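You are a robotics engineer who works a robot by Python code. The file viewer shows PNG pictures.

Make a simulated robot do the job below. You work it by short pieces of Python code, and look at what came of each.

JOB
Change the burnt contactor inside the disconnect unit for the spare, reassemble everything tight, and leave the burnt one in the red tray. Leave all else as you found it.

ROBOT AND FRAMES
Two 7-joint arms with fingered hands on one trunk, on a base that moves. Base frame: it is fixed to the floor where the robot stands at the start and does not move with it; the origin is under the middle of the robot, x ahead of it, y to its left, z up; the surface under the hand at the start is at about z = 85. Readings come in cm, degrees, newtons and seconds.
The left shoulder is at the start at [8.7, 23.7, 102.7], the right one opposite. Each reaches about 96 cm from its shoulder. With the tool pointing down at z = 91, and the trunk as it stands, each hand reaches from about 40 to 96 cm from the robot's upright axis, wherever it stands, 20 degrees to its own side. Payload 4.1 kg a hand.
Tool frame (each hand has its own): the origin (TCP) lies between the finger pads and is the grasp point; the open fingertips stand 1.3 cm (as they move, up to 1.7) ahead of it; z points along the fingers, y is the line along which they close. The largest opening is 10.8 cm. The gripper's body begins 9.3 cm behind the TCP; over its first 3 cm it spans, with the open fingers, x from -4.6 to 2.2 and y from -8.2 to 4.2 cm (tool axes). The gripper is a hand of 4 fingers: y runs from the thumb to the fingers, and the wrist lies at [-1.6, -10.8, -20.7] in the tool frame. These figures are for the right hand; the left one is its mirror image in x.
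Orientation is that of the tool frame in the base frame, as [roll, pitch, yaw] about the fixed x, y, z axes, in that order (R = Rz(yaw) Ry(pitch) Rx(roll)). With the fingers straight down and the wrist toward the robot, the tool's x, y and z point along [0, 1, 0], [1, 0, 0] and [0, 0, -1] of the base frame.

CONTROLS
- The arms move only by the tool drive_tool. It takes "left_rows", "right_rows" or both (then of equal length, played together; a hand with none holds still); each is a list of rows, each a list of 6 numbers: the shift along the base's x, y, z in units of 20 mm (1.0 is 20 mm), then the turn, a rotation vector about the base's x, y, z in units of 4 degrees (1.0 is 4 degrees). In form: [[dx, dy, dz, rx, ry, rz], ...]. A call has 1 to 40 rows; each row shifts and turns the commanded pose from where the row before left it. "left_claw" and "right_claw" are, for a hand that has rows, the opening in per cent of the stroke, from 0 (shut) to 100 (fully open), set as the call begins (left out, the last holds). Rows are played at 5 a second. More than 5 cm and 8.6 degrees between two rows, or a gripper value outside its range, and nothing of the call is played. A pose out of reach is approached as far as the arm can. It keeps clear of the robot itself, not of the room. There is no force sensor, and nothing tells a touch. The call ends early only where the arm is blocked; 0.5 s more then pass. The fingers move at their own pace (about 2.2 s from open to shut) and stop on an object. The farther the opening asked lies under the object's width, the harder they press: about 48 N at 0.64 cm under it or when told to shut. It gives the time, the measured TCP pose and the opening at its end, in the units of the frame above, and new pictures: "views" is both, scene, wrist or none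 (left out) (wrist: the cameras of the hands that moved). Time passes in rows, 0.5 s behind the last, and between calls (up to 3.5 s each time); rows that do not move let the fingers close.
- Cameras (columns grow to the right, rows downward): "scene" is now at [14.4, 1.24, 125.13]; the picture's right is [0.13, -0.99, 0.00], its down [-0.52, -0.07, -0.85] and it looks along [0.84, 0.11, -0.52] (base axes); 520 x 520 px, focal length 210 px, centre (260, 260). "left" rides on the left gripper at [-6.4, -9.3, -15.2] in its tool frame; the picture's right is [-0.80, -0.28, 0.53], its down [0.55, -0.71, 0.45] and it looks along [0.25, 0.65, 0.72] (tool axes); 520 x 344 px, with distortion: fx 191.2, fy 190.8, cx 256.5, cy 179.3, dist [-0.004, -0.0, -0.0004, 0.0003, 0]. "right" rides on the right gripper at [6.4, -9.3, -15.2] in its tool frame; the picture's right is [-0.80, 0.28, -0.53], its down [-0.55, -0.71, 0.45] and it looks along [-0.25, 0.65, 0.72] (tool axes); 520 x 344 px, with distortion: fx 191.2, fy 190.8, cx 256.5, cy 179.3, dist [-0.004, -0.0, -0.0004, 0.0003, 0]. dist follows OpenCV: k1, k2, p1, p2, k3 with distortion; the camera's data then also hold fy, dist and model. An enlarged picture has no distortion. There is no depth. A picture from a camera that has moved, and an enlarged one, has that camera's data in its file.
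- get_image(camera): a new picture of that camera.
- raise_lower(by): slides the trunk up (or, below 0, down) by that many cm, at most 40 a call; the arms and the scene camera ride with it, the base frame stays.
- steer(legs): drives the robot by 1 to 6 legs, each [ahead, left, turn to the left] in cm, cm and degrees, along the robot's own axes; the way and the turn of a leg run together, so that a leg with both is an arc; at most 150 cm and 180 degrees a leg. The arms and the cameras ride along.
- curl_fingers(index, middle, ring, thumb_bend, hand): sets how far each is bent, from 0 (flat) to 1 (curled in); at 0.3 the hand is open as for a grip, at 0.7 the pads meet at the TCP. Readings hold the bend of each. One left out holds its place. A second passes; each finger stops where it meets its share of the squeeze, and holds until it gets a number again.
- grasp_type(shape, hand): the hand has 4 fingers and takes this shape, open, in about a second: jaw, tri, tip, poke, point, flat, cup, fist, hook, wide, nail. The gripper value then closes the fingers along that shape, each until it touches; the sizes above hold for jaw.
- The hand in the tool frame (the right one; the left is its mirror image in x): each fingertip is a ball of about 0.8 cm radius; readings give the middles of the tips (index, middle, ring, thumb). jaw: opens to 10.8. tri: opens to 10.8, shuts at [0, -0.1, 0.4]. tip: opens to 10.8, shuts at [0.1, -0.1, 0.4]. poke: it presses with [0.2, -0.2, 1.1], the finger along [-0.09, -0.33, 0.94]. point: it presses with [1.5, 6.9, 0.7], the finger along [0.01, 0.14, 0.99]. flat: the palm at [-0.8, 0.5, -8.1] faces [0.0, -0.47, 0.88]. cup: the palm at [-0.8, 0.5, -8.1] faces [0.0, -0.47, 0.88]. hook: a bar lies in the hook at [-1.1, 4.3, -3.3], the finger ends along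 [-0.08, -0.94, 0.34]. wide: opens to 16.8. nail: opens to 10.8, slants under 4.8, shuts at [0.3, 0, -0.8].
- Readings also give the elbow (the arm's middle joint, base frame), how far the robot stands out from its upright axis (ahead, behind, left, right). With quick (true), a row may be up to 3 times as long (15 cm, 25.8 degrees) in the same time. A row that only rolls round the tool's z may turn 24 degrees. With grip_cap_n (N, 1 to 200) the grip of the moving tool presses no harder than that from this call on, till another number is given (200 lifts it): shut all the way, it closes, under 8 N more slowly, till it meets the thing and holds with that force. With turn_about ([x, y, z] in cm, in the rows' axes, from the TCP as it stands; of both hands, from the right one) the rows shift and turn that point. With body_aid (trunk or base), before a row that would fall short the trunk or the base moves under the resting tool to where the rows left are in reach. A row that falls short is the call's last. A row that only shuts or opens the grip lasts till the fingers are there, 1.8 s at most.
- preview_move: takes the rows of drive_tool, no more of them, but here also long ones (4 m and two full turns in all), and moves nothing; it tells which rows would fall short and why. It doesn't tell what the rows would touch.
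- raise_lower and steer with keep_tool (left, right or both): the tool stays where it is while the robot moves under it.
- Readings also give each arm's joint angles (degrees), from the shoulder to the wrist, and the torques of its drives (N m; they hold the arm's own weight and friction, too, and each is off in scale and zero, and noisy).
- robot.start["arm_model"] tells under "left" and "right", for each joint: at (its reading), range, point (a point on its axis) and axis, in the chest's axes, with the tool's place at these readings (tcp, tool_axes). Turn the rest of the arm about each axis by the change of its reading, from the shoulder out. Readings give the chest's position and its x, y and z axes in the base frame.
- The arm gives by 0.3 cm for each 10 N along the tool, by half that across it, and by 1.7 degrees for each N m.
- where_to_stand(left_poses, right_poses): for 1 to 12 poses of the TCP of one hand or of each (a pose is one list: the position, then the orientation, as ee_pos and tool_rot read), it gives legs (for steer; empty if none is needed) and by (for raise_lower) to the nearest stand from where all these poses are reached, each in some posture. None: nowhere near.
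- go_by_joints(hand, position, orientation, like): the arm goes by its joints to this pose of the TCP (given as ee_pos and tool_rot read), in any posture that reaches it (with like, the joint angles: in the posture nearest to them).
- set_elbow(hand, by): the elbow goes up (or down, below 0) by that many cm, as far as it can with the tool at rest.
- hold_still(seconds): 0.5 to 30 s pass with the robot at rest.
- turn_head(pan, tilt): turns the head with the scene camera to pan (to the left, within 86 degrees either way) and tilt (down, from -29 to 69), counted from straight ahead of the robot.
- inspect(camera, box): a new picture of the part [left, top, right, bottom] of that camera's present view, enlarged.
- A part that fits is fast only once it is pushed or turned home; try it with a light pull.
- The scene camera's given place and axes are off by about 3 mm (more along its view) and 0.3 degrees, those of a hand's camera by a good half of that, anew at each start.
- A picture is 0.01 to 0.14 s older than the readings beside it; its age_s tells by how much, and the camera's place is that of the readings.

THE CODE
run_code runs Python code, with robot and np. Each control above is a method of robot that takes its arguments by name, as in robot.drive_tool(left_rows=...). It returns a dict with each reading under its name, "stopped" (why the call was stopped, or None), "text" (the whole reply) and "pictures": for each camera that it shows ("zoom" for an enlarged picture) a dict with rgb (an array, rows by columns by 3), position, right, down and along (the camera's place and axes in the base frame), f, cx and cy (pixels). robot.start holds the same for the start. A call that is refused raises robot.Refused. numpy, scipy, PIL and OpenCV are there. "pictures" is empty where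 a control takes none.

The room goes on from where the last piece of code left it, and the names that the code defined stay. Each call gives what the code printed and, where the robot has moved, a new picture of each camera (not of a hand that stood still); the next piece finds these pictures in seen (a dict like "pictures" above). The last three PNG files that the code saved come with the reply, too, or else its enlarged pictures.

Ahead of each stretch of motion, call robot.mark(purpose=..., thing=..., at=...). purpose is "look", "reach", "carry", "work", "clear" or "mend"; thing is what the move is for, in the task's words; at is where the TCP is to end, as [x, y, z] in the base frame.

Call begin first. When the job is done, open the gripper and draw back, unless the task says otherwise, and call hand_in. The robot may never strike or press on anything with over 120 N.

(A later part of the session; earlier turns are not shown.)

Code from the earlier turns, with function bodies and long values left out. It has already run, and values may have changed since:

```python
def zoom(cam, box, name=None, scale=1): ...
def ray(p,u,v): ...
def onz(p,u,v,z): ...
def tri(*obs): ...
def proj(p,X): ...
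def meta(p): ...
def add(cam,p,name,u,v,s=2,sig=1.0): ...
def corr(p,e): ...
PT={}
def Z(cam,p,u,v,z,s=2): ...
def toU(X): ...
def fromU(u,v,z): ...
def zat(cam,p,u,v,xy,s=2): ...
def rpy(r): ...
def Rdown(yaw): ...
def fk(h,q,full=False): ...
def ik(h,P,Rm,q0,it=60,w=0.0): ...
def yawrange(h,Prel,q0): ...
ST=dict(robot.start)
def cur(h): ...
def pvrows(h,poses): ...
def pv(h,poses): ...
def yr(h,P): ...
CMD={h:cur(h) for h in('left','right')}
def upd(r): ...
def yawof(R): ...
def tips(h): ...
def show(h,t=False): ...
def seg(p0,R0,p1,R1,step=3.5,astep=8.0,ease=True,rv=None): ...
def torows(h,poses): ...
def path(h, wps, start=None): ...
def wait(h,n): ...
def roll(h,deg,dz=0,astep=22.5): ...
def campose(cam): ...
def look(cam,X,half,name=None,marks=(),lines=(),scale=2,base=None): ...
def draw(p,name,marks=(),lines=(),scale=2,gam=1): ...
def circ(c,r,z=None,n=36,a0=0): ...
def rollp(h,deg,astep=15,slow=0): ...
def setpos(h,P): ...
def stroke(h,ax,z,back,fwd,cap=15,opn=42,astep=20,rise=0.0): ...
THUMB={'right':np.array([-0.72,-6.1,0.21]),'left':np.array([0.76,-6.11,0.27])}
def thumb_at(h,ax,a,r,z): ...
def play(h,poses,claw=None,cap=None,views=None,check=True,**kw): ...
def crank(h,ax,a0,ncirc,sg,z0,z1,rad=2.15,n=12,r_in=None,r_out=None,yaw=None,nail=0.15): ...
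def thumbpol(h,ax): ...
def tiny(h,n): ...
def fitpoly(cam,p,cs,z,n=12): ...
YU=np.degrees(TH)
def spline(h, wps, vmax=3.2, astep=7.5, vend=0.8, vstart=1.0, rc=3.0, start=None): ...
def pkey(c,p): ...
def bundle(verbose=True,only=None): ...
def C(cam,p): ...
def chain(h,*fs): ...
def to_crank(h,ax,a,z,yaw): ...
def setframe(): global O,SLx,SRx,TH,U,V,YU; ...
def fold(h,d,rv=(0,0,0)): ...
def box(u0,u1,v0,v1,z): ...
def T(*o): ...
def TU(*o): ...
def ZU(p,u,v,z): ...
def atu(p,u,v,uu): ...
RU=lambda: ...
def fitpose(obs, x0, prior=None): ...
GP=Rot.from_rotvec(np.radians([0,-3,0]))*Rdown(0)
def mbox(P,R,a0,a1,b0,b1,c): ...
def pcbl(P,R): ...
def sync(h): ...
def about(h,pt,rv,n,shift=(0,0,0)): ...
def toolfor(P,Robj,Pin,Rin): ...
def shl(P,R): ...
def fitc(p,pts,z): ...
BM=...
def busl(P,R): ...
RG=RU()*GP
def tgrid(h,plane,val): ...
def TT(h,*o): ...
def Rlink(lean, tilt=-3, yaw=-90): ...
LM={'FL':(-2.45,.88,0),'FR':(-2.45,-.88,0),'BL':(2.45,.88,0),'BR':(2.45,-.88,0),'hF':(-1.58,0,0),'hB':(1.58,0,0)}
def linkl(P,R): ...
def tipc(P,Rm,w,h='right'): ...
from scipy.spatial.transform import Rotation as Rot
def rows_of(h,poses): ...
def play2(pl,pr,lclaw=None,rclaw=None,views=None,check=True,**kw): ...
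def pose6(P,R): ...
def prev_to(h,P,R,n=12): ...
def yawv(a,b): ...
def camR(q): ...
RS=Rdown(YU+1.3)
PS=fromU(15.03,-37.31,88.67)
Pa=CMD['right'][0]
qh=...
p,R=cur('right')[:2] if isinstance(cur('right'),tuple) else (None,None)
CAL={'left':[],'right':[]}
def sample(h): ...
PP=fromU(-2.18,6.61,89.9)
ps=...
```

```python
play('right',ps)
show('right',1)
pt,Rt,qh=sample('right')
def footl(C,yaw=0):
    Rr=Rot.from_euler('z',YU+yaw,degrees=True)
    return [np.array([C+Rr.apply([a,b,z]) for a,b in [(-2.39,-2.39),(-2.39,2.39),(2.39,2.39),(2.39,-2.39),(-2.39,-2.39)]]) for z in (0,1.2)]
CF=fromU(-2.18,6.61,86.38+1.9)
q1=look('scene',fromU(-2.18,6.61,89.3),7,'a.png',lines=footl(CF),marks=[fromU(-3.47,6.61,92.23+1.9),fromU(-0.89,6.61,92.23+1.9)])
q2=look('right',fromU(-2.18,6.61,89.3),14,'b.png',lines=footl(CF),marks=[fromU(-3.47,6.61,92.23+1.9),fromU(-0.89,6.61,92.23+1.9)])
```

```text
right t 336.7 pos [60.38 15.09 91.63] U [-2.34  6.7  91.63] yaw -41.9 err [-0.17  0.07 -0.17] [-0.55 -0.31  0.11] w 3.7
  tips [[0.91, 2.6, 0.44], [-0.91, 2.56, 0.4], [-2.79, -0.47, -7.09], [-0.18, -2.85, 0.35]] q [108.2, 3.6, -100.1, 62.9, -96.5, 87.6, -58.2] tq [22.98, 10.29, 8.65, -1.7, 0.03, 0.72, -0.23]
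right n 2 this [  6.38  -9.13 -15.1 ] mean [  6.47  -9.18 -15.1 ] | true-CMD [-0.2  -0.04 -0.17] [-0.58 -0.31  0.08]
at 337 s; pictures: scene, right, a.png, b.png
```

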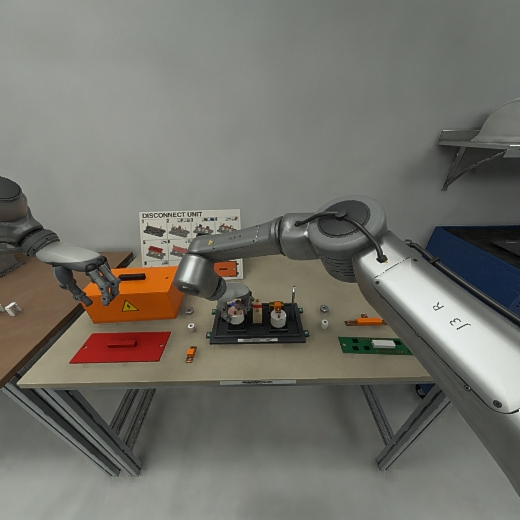

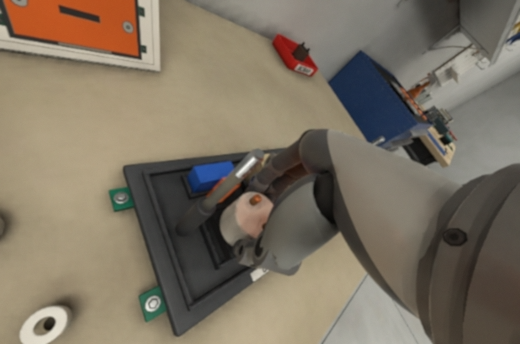

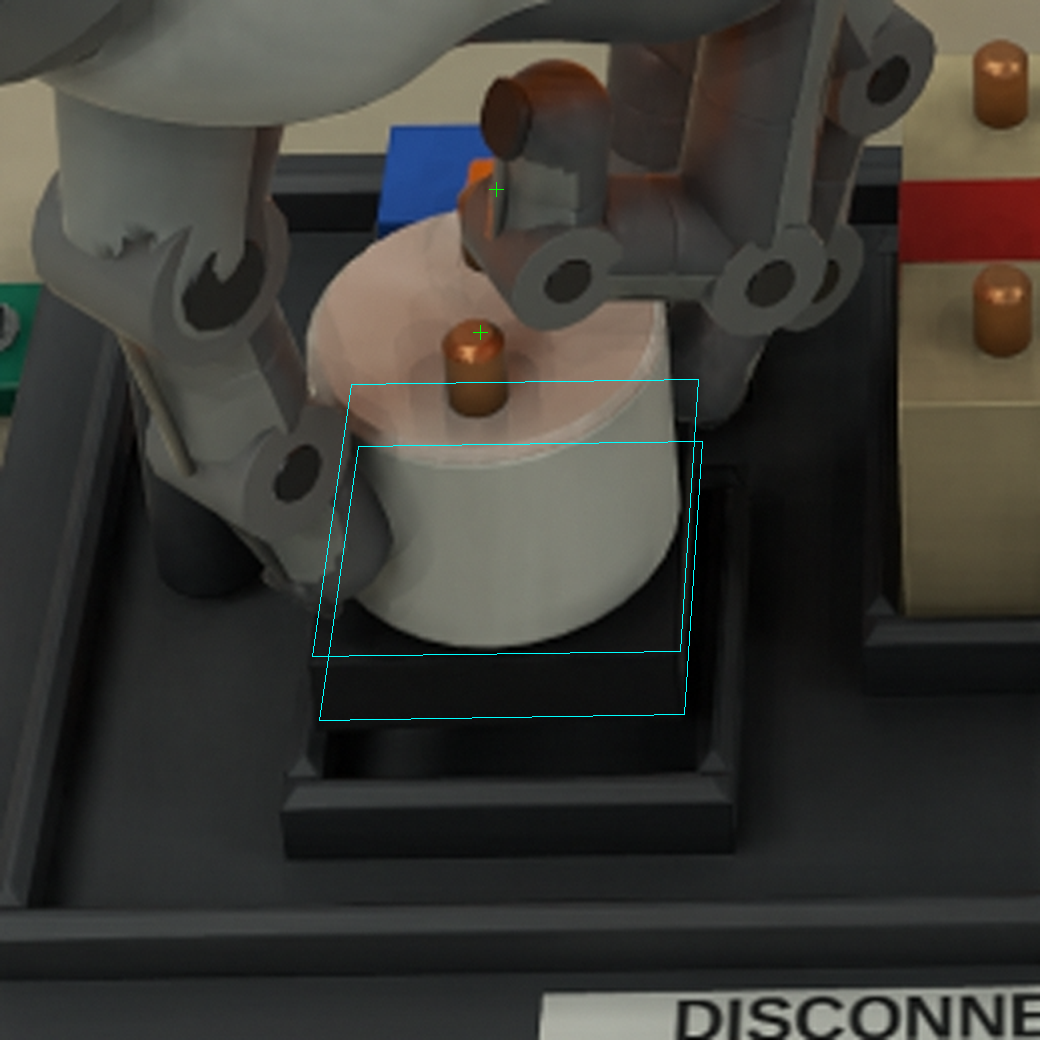

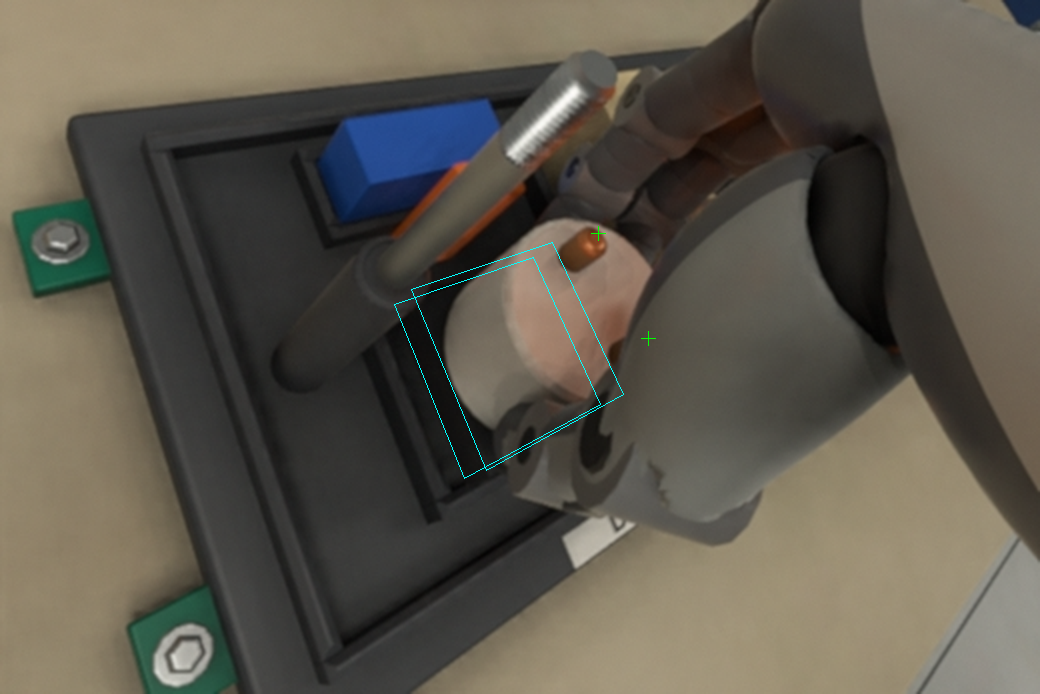

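```python
draw(q1,'a.png',gam=0.45)
q3=look('right',fromU(-2.18,6.61,89.3),7)
draw(q3,'b.png',gam=0.45,lines=footl(CF))
```

```text
at 337 s; pictures: a.png, b.png
```

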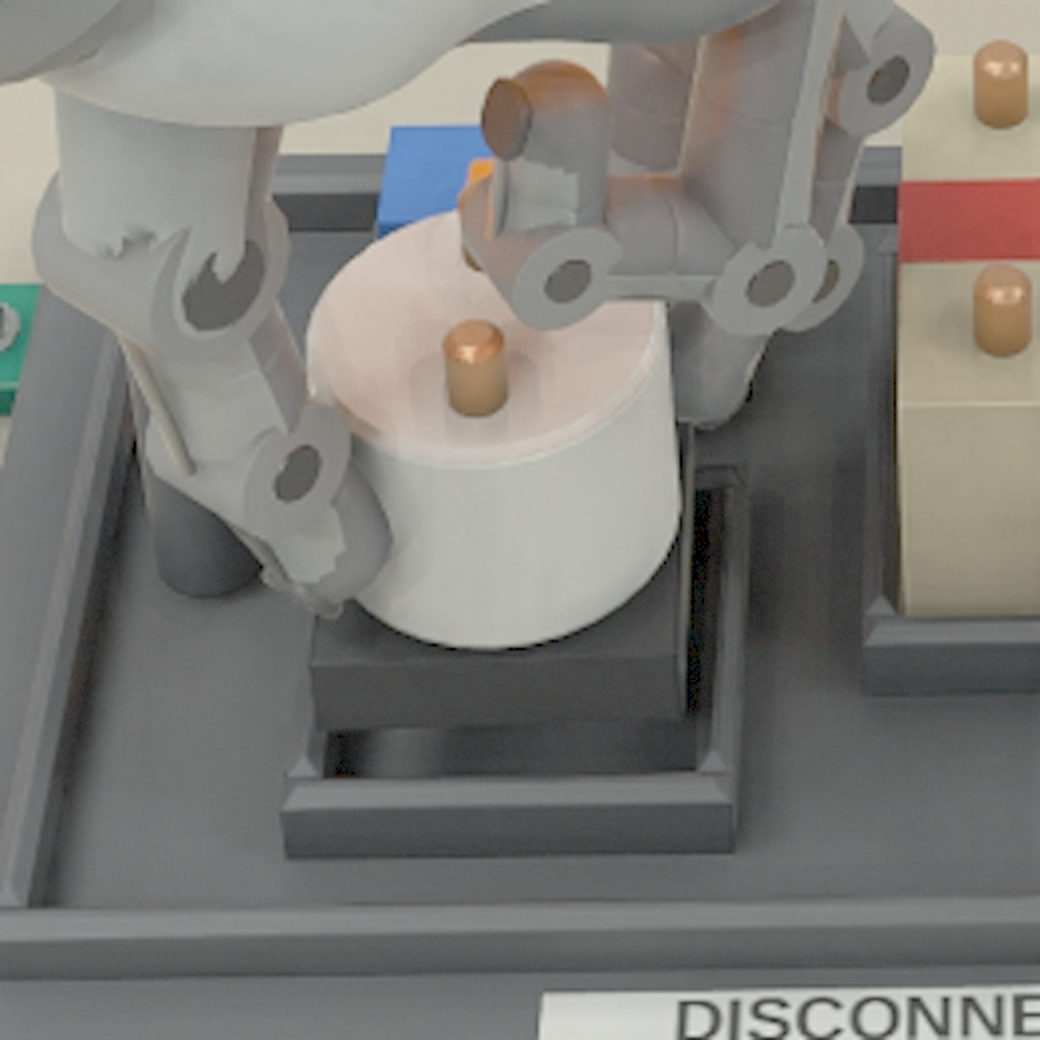

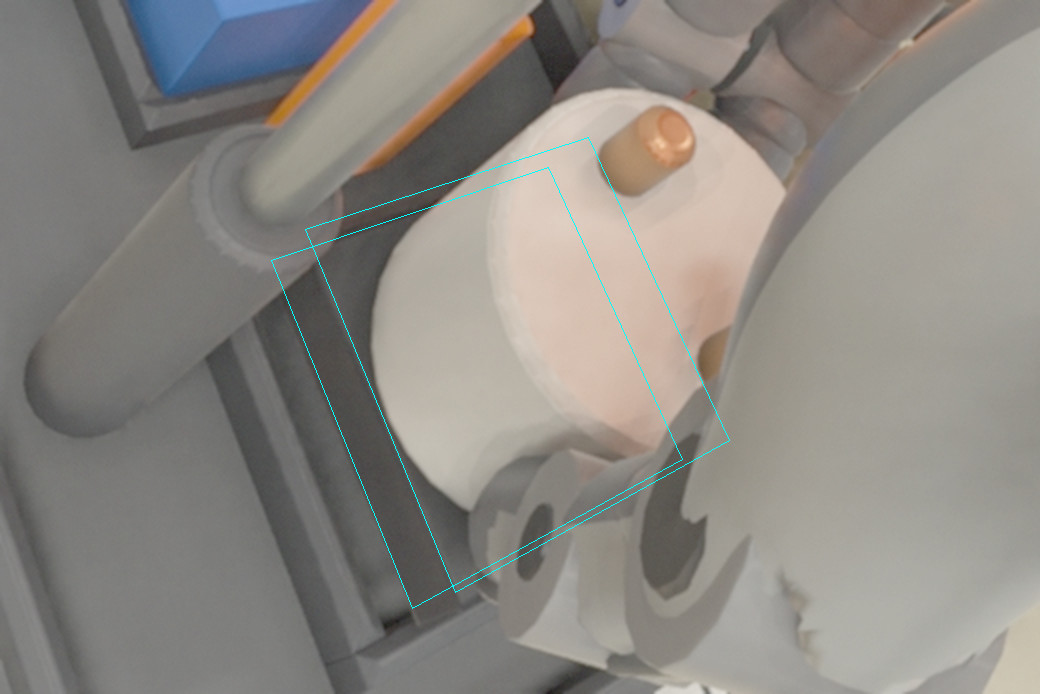

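```python
from scipy.optimize import least_squares
def rayU(q,x,y):
    a=np.array(ZU(q,x,y,80.0));b=np.array(ZU(q,x,y,100.0));d=(a-b)/np.linalg.norm(a-b);return b,d
def fit6(obs,x0,prior=None,verbose=True):
    # obs: (picture,x,y,model point[,weight]); pose in unit axes: u,v,z,rx,ry,rz(deg)
    rs=[(rayU(o[0],o[1],o[2]),np.array(o[3],float),(o[4] if len(o)>4 else 1.0)) for o in obs]
    x0=np.array(x0,float)
    def res(x):
        R=Rot.from_rotvec(np.radians(x[3:])); out=[]
        for (b,d),m,w in rs:
            e=x[:3]+R.apply(m)-b; out+=list(w*(e-d*(e@d))/0.03)
        if prior is not None: out+=list((x-x0)/np.array(prior))
        return np.array(out)
    s=least_squares(res,x0)
    if verbose:
        cov=np.linalg.pinv(s.jac.T@s.jac)
        print('pose',np.round(s.x,2),'sd',np.round(np.sqrt(np.diag(cov)),2),'res',np.round([np.linalg.norm(s.fun[3*i:3*i+3])*0.03 for i in range(len(rs))],2))
    return s.x
x=fit6([(q1,316,730,(-2.39,2.39,0)),(q1,685,716,(-2.39,-2.39,0)),(q1,311,667,(-2.39,2.39,1.2)),(q1,680,653,(-2.39,-2.39,1.2)),(q1,473,333,(-1.29,0,5.85)),(q3,670,128,(1.29,0,5.85)),(q3,420,625,(-2.39,2.39,0),0.5)],[-2.18,6.61,88.2,0,0,0],prior=[1,1,1,3,3,5])
```

```text
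pose [-2.33  6.67 88.29 -0.49  0.99  1.45] sd [0.04 0.04 0.03 0.42 0.43 0.61] res [0.03 0.01 0.02 0.02 0.01 0.02 0.01]
at 337 s; pictures: none, as the robot has not moved
```

```python
RUz=Rot.from_euler('z',YU,degrees=True)
def objT(x): return fromU(*x[:3]),RUz*Rot.from_rotvec(np.radians(x[3:]))
def corr(h,x,xt,base=None):
    p,R=base if base is not None else CMD[h]
    P0,R0=objT(x);P1,R1=objT(xt);dR=R1*R0.inv()
    return P1+dR.apply(p-P0),dR*R
B=CMD['right']
w1=corr('right',x,[-2.18,6.61,87.75,0,0,0]);w2=corr('right',x,[-2.18,6.61,86.28,0,0,0])
robot.mark(purpose='work',thing='spare contactor',at=list(map(float,w2[0])))
ps=path('right',[(w1[0],w1[1],0.3),(w2[0],w2[1],0.35)])
print(len(ps))
play('right',ps)
show('right',1)
pt,Rt,qh=sample('right')
CF=fromU(-2.18,6.61,86.38)
q1=look('scene',fromU(-2.18,6.61,89.3),7)
draw(q1,'a.png',gam=0.55,lines=footl(CF)[1:],marks=[fromU(-3.47,6.61,92.23),fromU(-0.89,6.61,92.23)])
q3=look('right',fromU(-2.18,6.61,89.3),7)
draw(q3,'b.png',gam=0.55,lines=footl(CF)[1:],marks=[fromU(-3.47,6.61,92.23),fromU(-0.89,6.61,92.23)])
```

```text
7
right t 338.6 pos [60.52 15.11 89.78] U [-2.2   6.7  89.78] yaw -43.6 err [-0.14  0.17 -0.01] [-0.79 -0.29 -0.15] w 3.71
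  tips [[0.91, 2.6, 0.44], [-0.91, 2.56, 0.4], [-2.79, -0.47, -7.09], [-0.18, -2.85, 0.35]] q [106.7, 2.4, -101.1, 62.2, -97.4, 86.9, -55.4] tq [21.22, 8.28, 8.51, -2.54, 0.19, 0.24, -0.3]
right n 3 this [  6.3   -9.15 -15.32] mean [  6.41  -9.17 -15.17] | true-CMD [-0.19  0.08  0.13] [-0.77 -0.32 -0.18]
Traceback (most recent call last):
  File "code106", line 16, in <module>
    q1=look('scene',fromU(-2.18,6.61,89.3),7)
  File "code14", line 5, in look
    b=base or campose(cam);q=C(cam,b)
                             ~^^^^^^^
  File "code29", line 37, in C
    def C(cam,p): return corr(meta(p),CE[cam]+PE.get(pkey(cam,p),0))
                         ~~~~^^^^^^^^^^^^^^^^^^^^^^^^^^^^^^^^^^^^^^^
TypeError: corr() missing 1 required positional argument: 'xt'
at 339 s; pictures: scene, right
```

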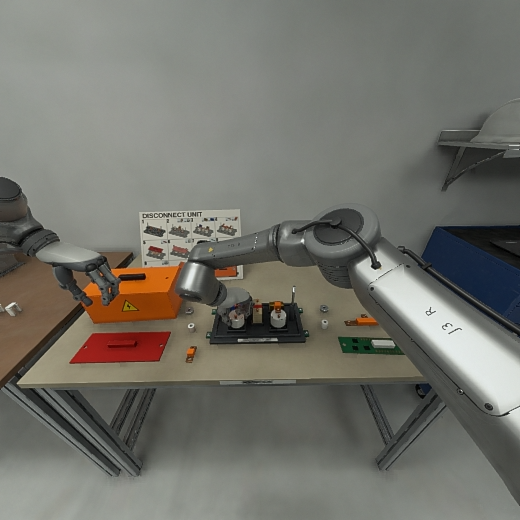

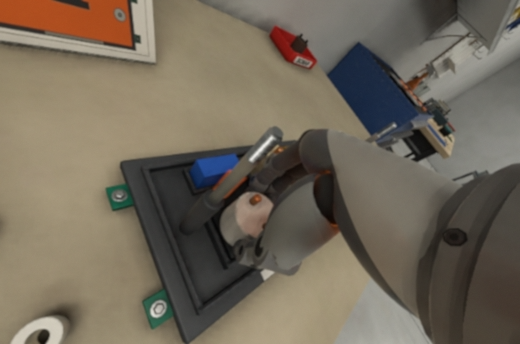

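```python
import linecache
tcorr=corr
ks=[k for k in linecache.cache if k.startswith('code')]
def corr(p,e):
    R=np.stack([p['right'],p['down'],p['along']],1).astype(float)
    U,_,Vt=np.linalg.svd(R);R=U@Vt
    R2=R@Rot.from_rotvec(np.radians(e[3:])).as_matrix()
    q=dict(p);q['position']=np.array(p['position'])+R@e[:3];q['right'],q['down'],q['along']=R2.T
    return q
import re
defs={}
for k in sorted(ks,key=lambda s:int(s[4:])):
    for m in re.finditer(r'^def (\w+)\(',''.join(linecache.cache[k][2]),re.M): defs.setdefault(m.group(1),[]).append(k)
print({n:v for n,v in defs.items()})
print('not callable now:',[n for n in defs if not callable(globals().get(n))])
def src(n):
    s=''.join(linecache.cache[defs[n][-1]][2]); m=re.search(r'^def '+n+r'\(.*?(?=^\S)',s+'\n#',re.M|re.S) ; 
    i=s.index('def '+n+'(');L=s[i:].split('\n');o=[L[0]]
    for l in L[1:]:
        if l and not l[0].isspace(): break
        o.append(l)
    print('\n'.join(o))
for n in ['play','spline','path','seg','wait','rollp','chain','about','fold','Rdown','Rlink','look','to_crank','crank','show','upd','linkl','busl','mbox']: src(n)
CF=fromU(-2.18,6.61,86.38)
q1=look('scene',fromU(-2.18,6.61,89.3),7)
draw(q1,'a.png',gam=0.55,lines=footl(CF)[1:],marks=[fromU(-3.47,6.61,92.23),fromU(-0.89,6.61,92.23)])
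q3=look('right',fromU(-2.18,6.61,89.3),7)
draw(q3,'b.png',gam=0.55,lines=footl(CF)[1:],marks=[fromU(-3.47,6.61,92.23),fromU(-0.89,6.61,92.23)])
```

```text
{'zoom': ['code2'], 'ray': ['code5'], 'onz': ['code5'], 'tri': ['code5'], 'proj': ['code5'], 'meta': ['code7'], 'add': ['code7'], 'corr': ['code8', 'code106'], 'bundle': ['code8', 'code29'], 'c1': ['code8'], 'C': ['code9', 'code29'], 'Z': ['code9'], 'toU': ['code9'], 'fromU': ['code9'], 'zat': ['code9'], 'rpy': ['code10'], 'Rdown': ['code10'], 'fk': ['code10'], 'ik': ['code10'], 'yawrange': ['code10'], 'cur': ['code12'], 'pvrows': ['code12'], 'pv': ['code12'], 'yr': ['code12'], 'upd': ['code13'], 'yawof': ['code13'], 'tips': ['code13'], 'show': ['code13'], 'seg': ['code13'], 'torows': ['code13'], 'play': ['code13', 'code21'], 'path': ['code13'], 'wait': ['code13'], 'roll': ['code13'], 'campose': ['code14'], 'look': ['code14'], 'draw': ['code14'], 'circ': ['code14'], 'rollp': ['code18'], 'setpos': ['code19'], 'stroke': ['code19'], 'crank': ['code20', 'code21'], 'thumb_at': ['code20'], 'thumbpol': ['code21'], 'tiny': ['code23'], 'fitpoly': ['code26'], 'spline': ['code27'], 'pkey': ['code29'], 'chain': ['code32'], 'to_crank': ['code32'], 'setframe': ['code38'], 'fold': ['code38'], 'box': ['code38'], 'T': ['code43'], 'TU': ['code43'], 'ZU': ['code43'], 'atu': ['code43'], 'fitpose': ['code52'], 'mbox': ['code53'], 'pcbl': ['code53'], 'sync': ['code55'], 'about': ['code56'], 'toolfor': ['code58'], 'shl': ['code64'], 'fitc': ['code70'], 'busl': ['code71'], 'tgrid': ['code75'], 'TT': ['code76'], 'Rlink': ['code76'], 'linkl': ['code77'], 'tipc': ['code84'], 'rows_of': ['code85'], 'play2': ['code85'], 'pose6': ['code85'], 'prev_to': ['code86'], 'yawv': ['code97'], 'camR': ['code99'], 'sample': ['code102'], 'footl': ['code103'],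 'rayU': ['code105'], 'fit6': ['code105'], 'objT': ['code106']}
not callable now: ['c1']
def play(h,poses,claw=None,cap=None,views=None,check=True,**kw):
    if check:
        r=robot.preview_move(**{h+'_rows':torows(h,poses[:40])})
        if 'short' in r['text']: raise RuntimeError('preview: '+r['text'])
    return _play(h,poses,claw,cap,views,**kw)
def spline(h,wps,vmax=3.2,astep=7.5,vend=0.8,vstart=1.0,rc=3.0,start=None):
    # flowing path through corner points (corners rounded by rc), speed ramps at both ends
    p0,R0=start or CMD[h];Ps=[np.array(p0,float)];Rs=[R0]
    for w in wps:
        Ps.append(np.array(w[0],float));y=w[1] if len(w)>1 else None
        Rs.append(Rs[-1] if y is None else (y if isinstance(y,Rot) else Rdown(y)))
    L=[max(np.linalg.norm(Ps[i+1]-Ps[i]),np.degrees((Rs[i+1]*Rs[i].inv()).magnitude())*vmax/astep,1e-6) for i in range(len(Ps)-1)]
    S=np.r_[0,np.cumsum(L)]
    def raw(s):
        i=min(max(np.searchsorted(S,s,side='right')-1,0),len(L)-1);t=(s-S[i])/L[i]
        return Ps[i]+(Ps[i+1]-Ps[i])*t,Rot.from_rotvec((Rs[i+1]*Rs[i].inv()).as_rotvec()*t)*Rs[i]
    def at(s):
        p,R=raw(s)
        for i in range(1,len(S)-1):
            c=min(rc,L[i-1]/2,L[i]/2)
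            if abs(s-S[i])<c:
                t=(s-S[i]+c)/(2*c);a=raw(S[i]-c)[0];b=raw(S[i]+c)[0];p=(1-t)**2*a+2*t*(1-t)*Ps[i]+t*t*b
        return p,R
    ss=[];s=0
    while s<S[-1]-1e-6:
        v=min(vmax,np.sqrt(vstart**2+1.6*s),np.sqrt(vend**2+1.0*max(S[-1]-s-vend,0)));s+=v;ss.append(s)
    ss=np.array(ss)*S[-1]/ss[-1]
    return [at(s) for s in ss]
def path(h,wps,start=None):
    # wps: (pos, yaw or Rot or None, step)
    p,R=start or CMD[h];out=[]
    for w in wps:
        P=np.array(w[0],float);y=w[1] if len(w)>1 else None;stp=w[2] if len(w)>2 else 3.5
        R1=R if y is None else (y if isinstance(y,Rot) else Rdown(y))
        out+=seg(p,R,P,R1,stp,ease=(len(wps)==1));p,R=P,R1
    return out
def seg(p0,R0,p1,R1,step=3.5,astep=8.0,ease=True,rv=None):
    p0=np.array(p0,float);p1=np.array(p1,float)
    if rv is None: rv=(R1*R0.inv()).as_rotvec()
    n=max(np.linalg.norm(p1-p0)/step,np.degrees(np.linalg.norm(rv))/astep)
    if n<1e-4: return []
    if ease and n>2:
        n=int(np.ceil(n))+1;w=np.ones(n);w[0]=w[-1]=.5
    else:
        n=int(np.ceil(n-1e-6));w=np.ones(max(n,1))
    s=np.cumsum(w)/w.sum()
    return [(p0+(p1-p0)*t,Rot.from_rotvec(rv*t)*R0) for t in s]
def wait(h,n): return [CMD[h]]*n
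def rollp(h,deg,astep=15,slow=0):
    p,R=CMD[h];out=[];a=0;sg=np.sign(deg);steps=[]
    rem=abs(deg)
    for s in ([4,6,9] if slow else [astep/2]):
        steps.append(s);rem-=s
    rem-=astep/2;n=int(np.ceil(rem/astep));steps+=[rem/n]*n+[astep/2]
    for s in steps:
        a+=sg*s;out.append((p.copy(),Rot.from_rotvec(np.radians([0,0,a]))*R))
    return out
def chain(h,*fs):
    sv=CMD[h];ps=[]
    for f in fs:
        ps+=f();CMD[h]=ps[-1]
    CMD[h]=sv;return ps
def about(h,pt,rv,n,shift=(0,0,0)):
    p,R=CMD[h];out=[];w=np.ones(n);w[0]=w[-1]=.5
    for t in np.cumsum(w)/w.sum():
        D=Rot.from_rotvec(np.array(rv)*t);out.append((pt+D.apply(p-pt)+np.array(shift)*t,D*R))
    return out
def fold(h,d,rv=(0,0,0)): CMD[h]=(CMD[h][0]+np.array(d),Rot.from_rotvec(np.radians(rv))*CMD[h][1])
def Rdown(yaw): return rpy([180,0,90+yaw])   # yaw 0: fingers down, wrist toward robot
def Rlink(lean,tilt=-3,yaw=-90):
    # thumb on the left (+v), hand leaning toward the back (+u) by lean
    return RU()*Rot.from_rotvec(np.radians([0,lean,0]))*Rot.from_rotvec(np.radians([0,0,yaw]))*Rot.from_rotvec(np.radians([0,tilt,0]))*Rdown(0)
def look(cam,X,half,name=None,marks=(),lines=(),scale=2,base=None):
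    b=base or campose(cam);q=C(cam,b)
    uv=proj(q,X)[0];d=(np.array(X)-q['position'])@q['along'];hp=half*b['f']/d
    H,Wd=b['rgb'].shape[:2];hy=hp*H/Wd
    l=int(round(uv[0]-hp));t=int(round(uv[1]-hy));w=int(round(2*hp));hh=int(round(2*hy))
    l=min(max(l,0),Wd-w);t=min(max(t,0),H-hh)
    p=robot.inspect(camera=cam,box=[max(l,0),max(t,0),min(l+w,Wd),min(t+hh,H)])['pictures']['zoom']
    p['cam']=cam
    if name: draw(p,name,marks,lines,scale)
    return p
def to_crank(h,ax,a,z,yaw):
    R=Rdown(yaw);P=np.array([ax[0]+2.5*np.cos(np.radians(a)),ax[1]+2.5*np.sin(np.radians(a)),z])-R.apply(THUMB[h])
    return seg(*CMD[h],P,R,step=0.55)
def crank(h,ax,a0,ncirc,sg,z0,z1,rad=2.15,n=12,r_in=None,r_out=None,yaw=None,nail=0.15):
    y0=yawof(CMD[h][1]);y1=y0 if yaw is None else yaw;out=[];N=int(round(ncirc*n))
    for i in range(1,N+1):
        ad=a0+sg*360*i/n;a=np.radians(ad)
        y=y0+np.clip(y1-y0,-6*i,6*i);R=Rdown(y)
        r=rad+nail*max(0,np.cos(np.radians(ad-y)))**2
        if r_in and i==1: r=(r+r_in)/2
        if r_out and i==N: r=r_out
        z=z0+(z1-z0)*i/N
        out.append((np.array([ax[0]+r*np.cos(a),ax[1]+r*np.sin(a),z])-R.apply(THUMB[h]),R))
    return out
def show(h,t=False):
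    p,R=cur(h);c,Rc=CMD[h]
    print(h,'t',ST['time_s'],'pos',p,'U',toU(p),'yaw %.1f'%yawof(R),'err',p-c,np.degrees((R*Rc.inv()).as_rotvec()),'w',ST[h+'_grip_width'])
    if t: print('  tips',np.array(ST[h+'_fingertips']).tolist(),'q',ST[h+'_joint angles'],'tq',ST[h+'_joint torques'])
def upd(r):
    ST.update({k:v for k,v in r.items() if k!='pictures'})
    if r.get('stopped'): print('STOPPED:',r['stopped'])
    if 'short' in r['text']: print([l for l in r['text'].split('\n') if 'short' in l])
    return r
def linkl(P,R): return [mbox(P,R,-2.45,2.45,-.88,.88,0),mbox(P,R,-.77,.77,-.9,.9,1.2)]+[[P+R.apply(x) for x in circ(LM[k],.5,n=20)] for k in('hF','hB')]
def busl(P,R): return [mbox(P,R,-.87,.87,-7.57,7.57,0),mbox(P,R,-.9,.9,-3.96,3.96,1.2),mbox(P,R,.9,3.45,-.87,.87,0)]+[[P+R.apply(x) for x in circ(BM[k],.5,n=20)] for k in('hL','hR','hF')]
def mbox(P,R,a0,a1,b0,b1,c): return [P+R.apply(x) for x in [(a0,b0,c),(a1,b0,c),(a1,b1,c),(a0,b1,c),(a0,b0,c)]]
at 339 s; pictures: a.png, b.png
```

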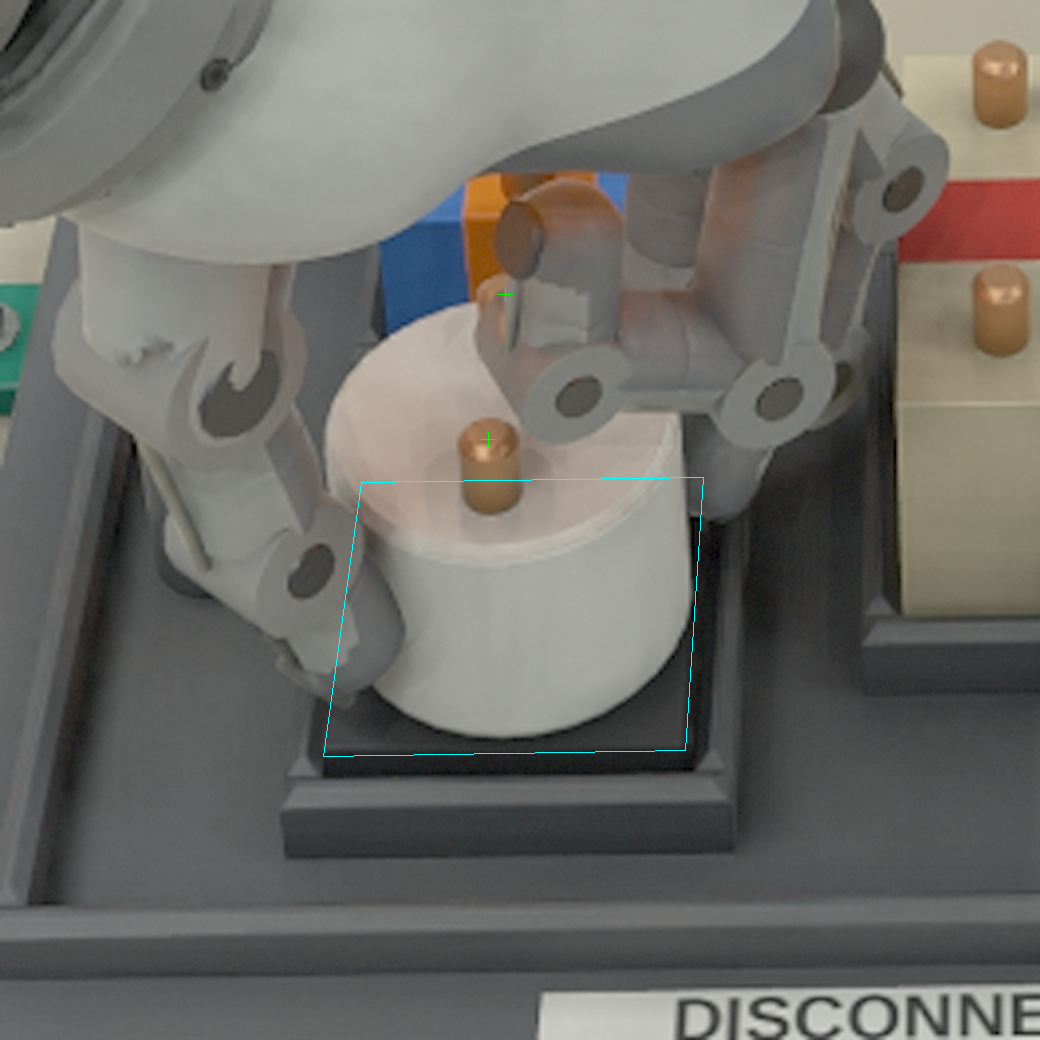

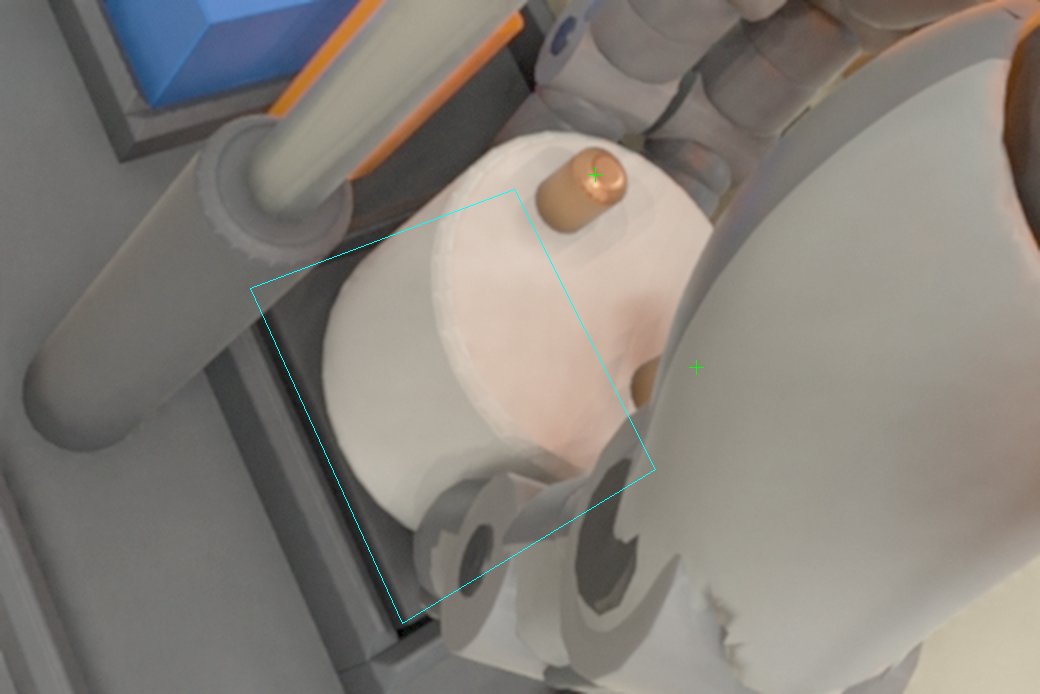

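```python
p0,R0=CMD['right']
play('right',[(p0-np.array([0,0,0.12]),R0),(p0-np.array([0,0,0.25]),R0),(p0-np.array([0,0,0.25]),R0),(p0-np.array([0,0,0.05]),R0)])
show('right',1)
robot.mark(purpose='clear',thing='spare contactor',at=[float(x) for x in fromU(-2.2,6.6,100)])
play('right',wait('right',3),claw=51)
show('right',1)
q1=look('scene',fromU(-2.18,6.61,89.3),7)
draw(q1,'a.png',gam=0.55,lines=footl(CF)[1:],marks=[fromU(-3.47,6.61,92.23),fromU(-0.89,6.61,92.23)])
print(GP.as_rotvec(degrees=True),RG.as_euler('xyz',degrees=True),THUMB,LM,BM)
```

```text
right t 339.9 pos [60.52 15.09 89.79] U [-2.2   6.68 89.79] yaw -43.6 err [-0.14  0.15  0.05] [-0.79 -0.29 -0.15] w 3.65
  tips [[0.91, 2.6, 0.44], [-0.91, 2.56, 0.4], [-2.79, -0.47, -7.09], [-0.18, -2.85, 0.35]] q [106.8, 2.5, -101.1, 62.3, -97.4, 86.9, -55.4] tq [20.83, 8.79, 7.24, -2.78, -0.1, 0.49, -0.24]
right t 341.7 pos [60.47 15.01 89.7 ] U [-2.26  6.61 89.7 ] yaw -43.6 err [-0.19  0.07 -0.04] [-0.72 -0.36 -0.16] w 5.6
  tips [[0.97, 3.57, 0.4], [-1.03, 3.61, 0.43], [-2.72, -0.78, -6.1], [-0.34, -3.63, 0.31]] q [106.7, 2.5, -101.2, 62.3, -97.5, 86.8, -55.4] tq [21.69, 9.78, 7.89, -2.27, 0.0, 0.68, -0.22]
[125.76 125.76   3.29] [177.     0.    97.99] {'right': array([-0.72, -6.1 ,  0.21]), 'left': array([ 0.76, -6.11,  0.27])} {'FL': (-2.45, 0.88, 0), 'FR': (-2.45, -0.88, 0), 'BL': (2.45, 0.88, 0), 'BR': (2.45, -0.88, 0), 'hF': (-1.58, 0, 0), 'hB': (1.58, 0, 0), 'FL0': (-2.45, 0.88, -0.59), 'FR0': (-2.45, -0.88, -0.59), 'kFL': (-0.72, 0.85, 1.15), 'kFR': (-0.72, -0.85, 1.15), 'kBL': (0.72, 0.85, 1.15), 'kBR': (0.72, -0.85, 1.15)} {'FL': (-0.87, 7.57, 0), 'BL': (0.87, 7.57, 0), 'FR': (-0.87, -7.57, 0), 'BR': (0.87, -7.57, 0), 'hL': (0, 6.58, 0), 'hR': (0, -6.58, 0), 'hF': (2.59, 0, 0)}
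at 342 s; pictures: scene, right, a.png
```

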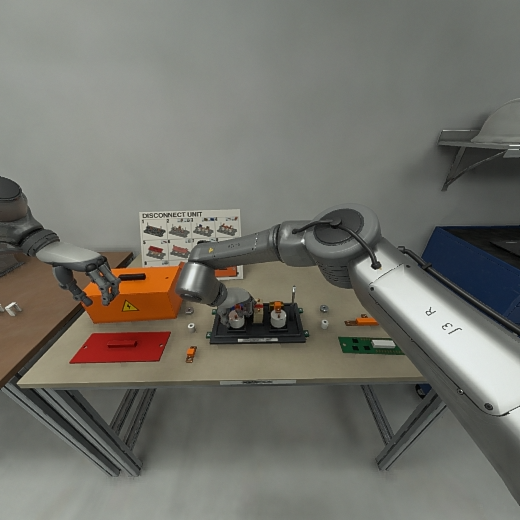

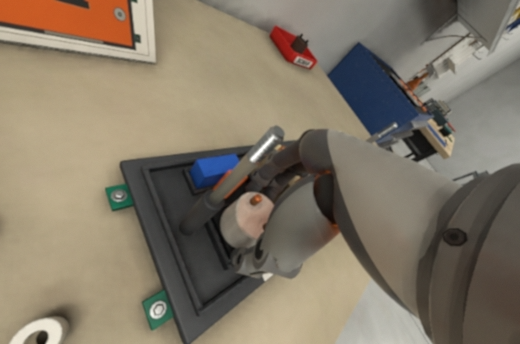

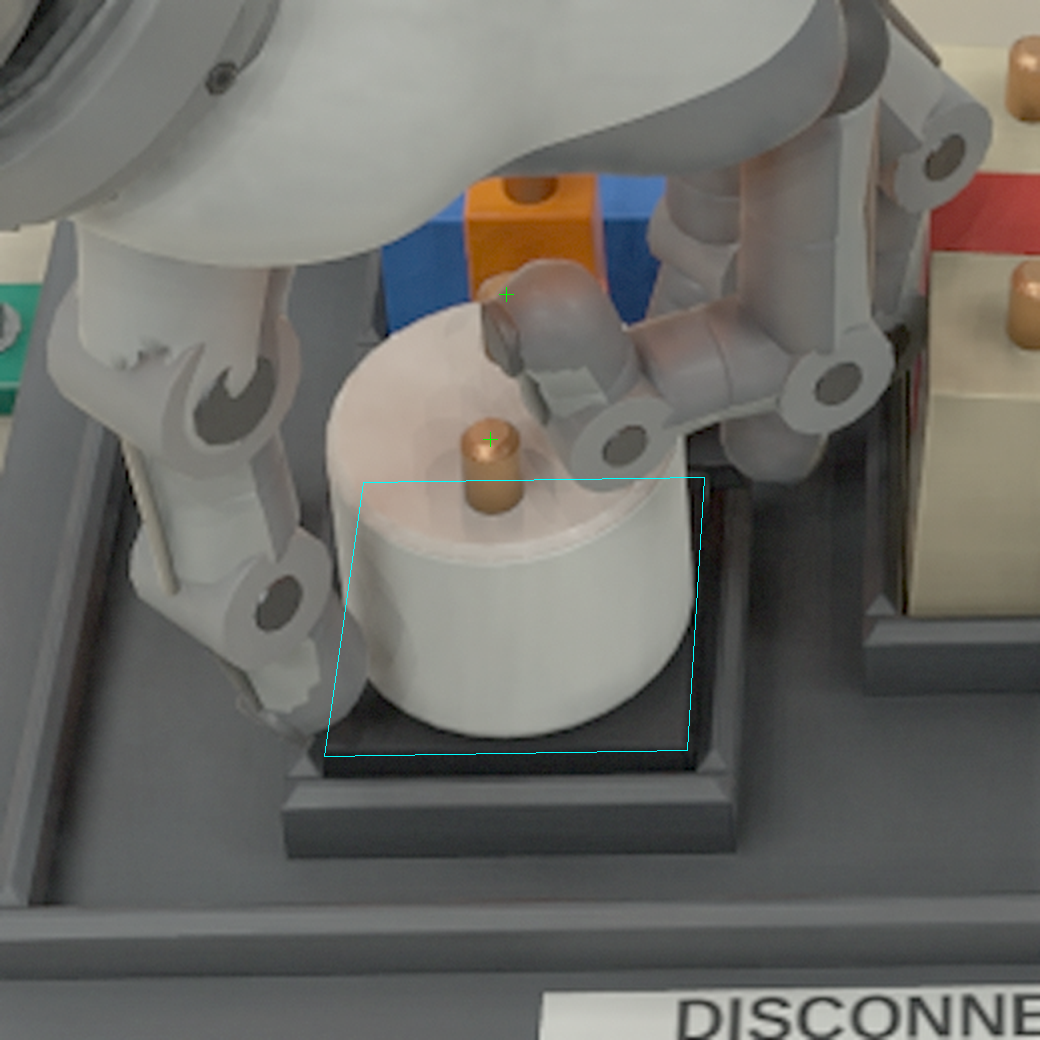

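```python
q1=look('scene',fromU(0,1.5,90),7)
draw(q1,'a.png',gam=0.6,marks=[PT['pFF'],PT['pFB']])
q3=look('right',fromU(0,2,91),7)
draw(q3,'b.png',gam=0.6,marks=[PT['pFF'],PT['pFB']])
```

```text
at 342 s; pictures: a.png, b.png
```

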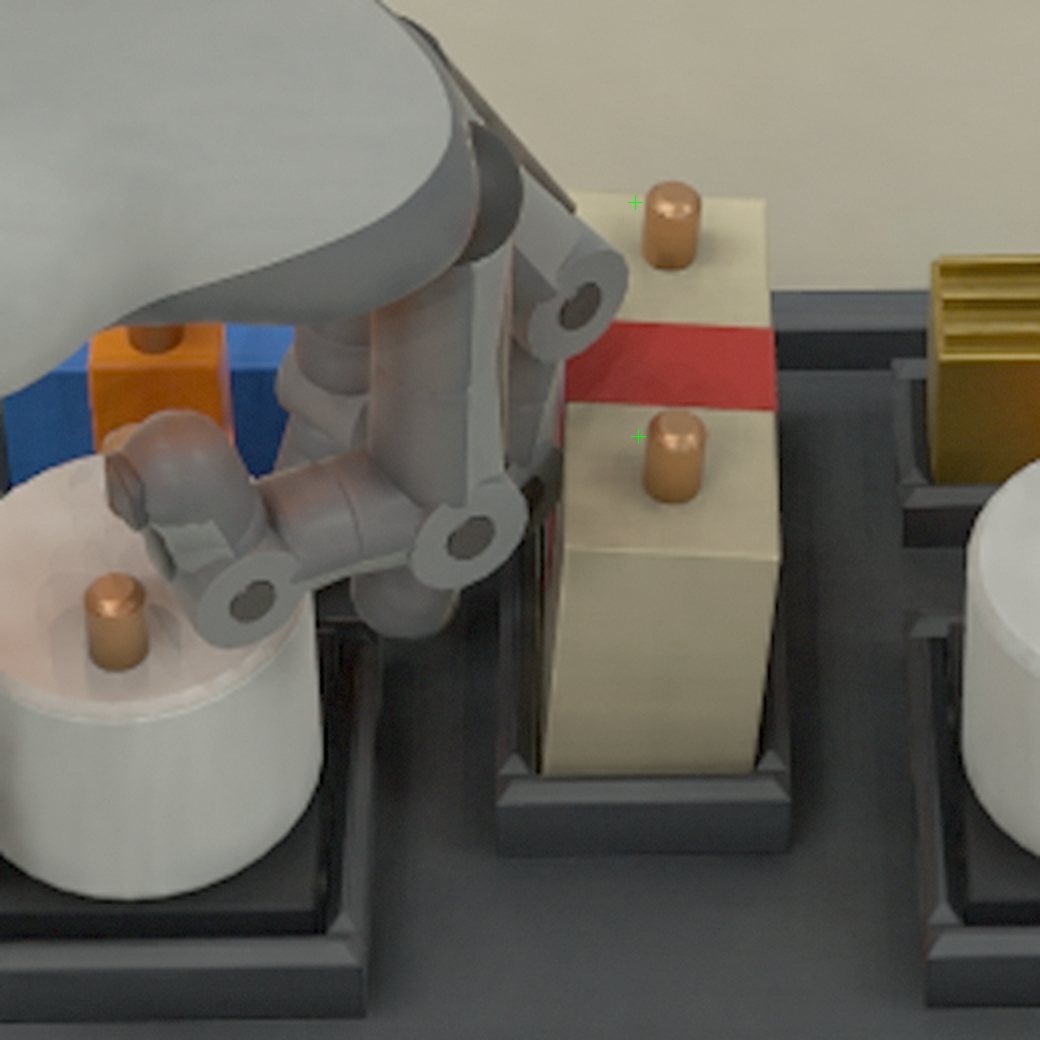

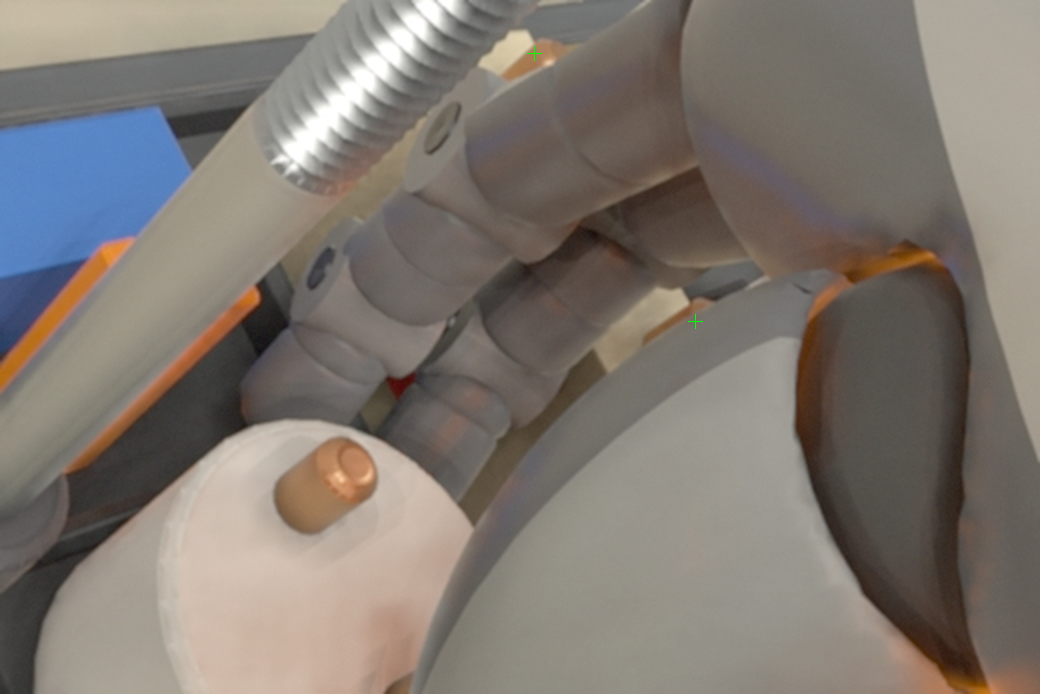

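```python
robot.mark(purpose='mend',thing='fuse',at=[float(x) for x in CMD['right'][0]])
play('right',wait('right',2),claw=42)
show('right',1)
q1=look('scene',fromU(0,1.5,90),7)
draw(q1,'a.png',gam=0.6,marks=[PT['pFF'],PT['pFB']])
```

```text
right t 343.0 pos [60.5  14.99 89.7 ] U [-2.24  6.59 89.7 ] yaw -43.6 err [-0.16  0.05 -0.04] [-0.64 -0.43 -0.16] w 4.56
  tips [[0.96, 3.1, 0.35], [-0.84, 2.95, 0.49], [-2.72, -0.78, -6.1], [-0.4, -3.23, 0.28]] q [106.7, 2.5, -101.2, 62.2, -97.5, 86.9, -55.4] tq [21.4, 9.82, 7.85, -1.96, 0.11, 0.68, -0.32]
at 343 s; pictures: scene, right, a.png
```

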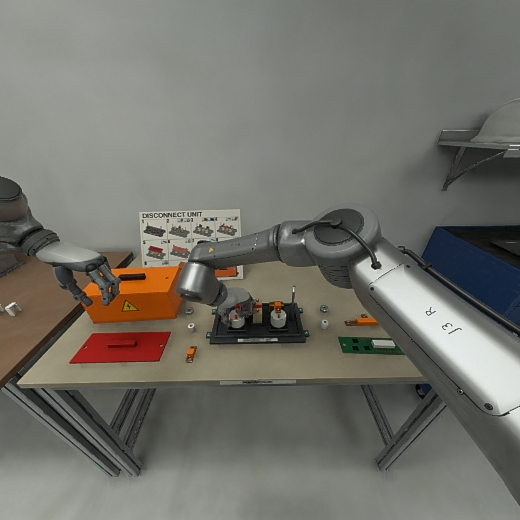

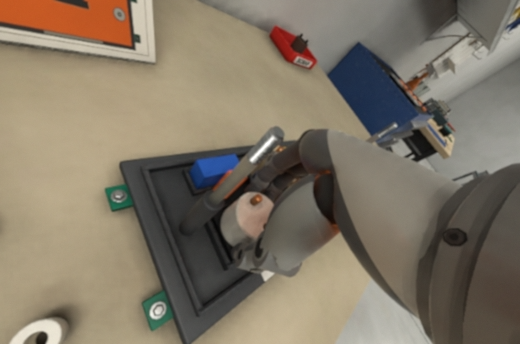

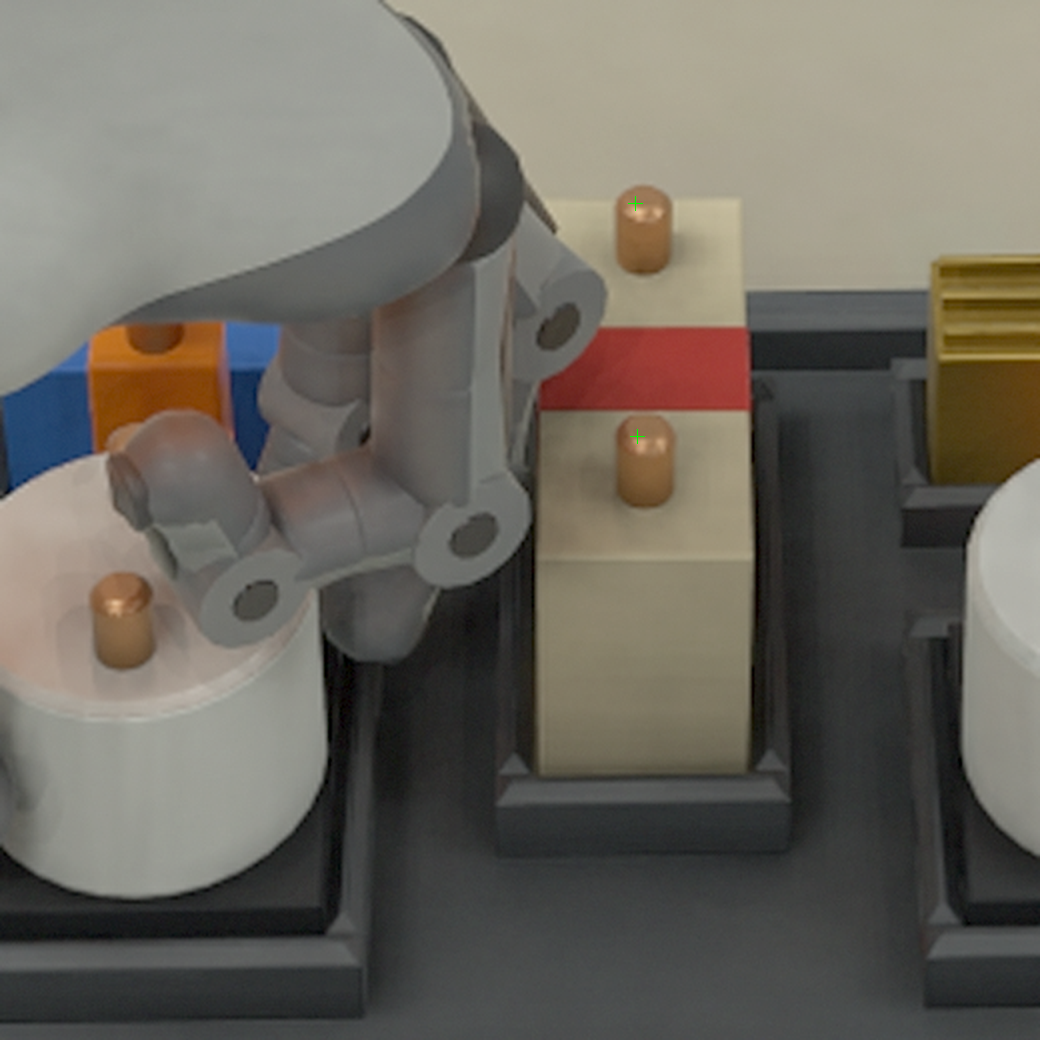

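```python
fold('right',[-0.17,0.05,0.0],[-0.4,-0.3,-0.1])
p0,R0=CMD['right']
robot.mark(purpose='clear',thing='spare contactor',at=[float(x) for x in p0+np.array([0,0,4.0])])
play('right',path('right',[(p0+np.array([0,0,2.4]),None,0.8),(p0+np.array([0,0,4.5]),None,1.5)]))
show('right',1);sample('right')
q1=look('scene',fromU(-1,3.5,90),8)
draw(q1,'a.png',gam=0.6,marks=[PT['pFF'],PT['pFB'],fromU(-3.47,6.61,92.23),fromU(-0.89,6.61,92.23)])
```

```text
right t 344.5 pos [60.54 14.92 94.37] U [-2.21  6.51 94.37] yaw -43.6 err [ 0.05 -0.07  0.13] [-0.17 -0.2  -0.06] w 4.44
  tips [[0.88, 2.98, 0.35], [-0.84, 2.95, 0.49], [-2.72, -0.78, -6.1], [-0.27, -3.04, 0.35]] q [110.3, 5.0, -99.0, 63.8, -95.4, 89.2, -57.2] tq [20.57, 9.94, 7.91, -2.56, 0.14, 0.64, -0.39]
right n 4 this [  6.59  -9.21 -15.23] mean [  6.46  -9.18 -15.19] | true-CMD [0.1  0.04 0.18] [-0.22 -0.08 -0.05]
at 345 s; pictures: scene, right, a.png
```

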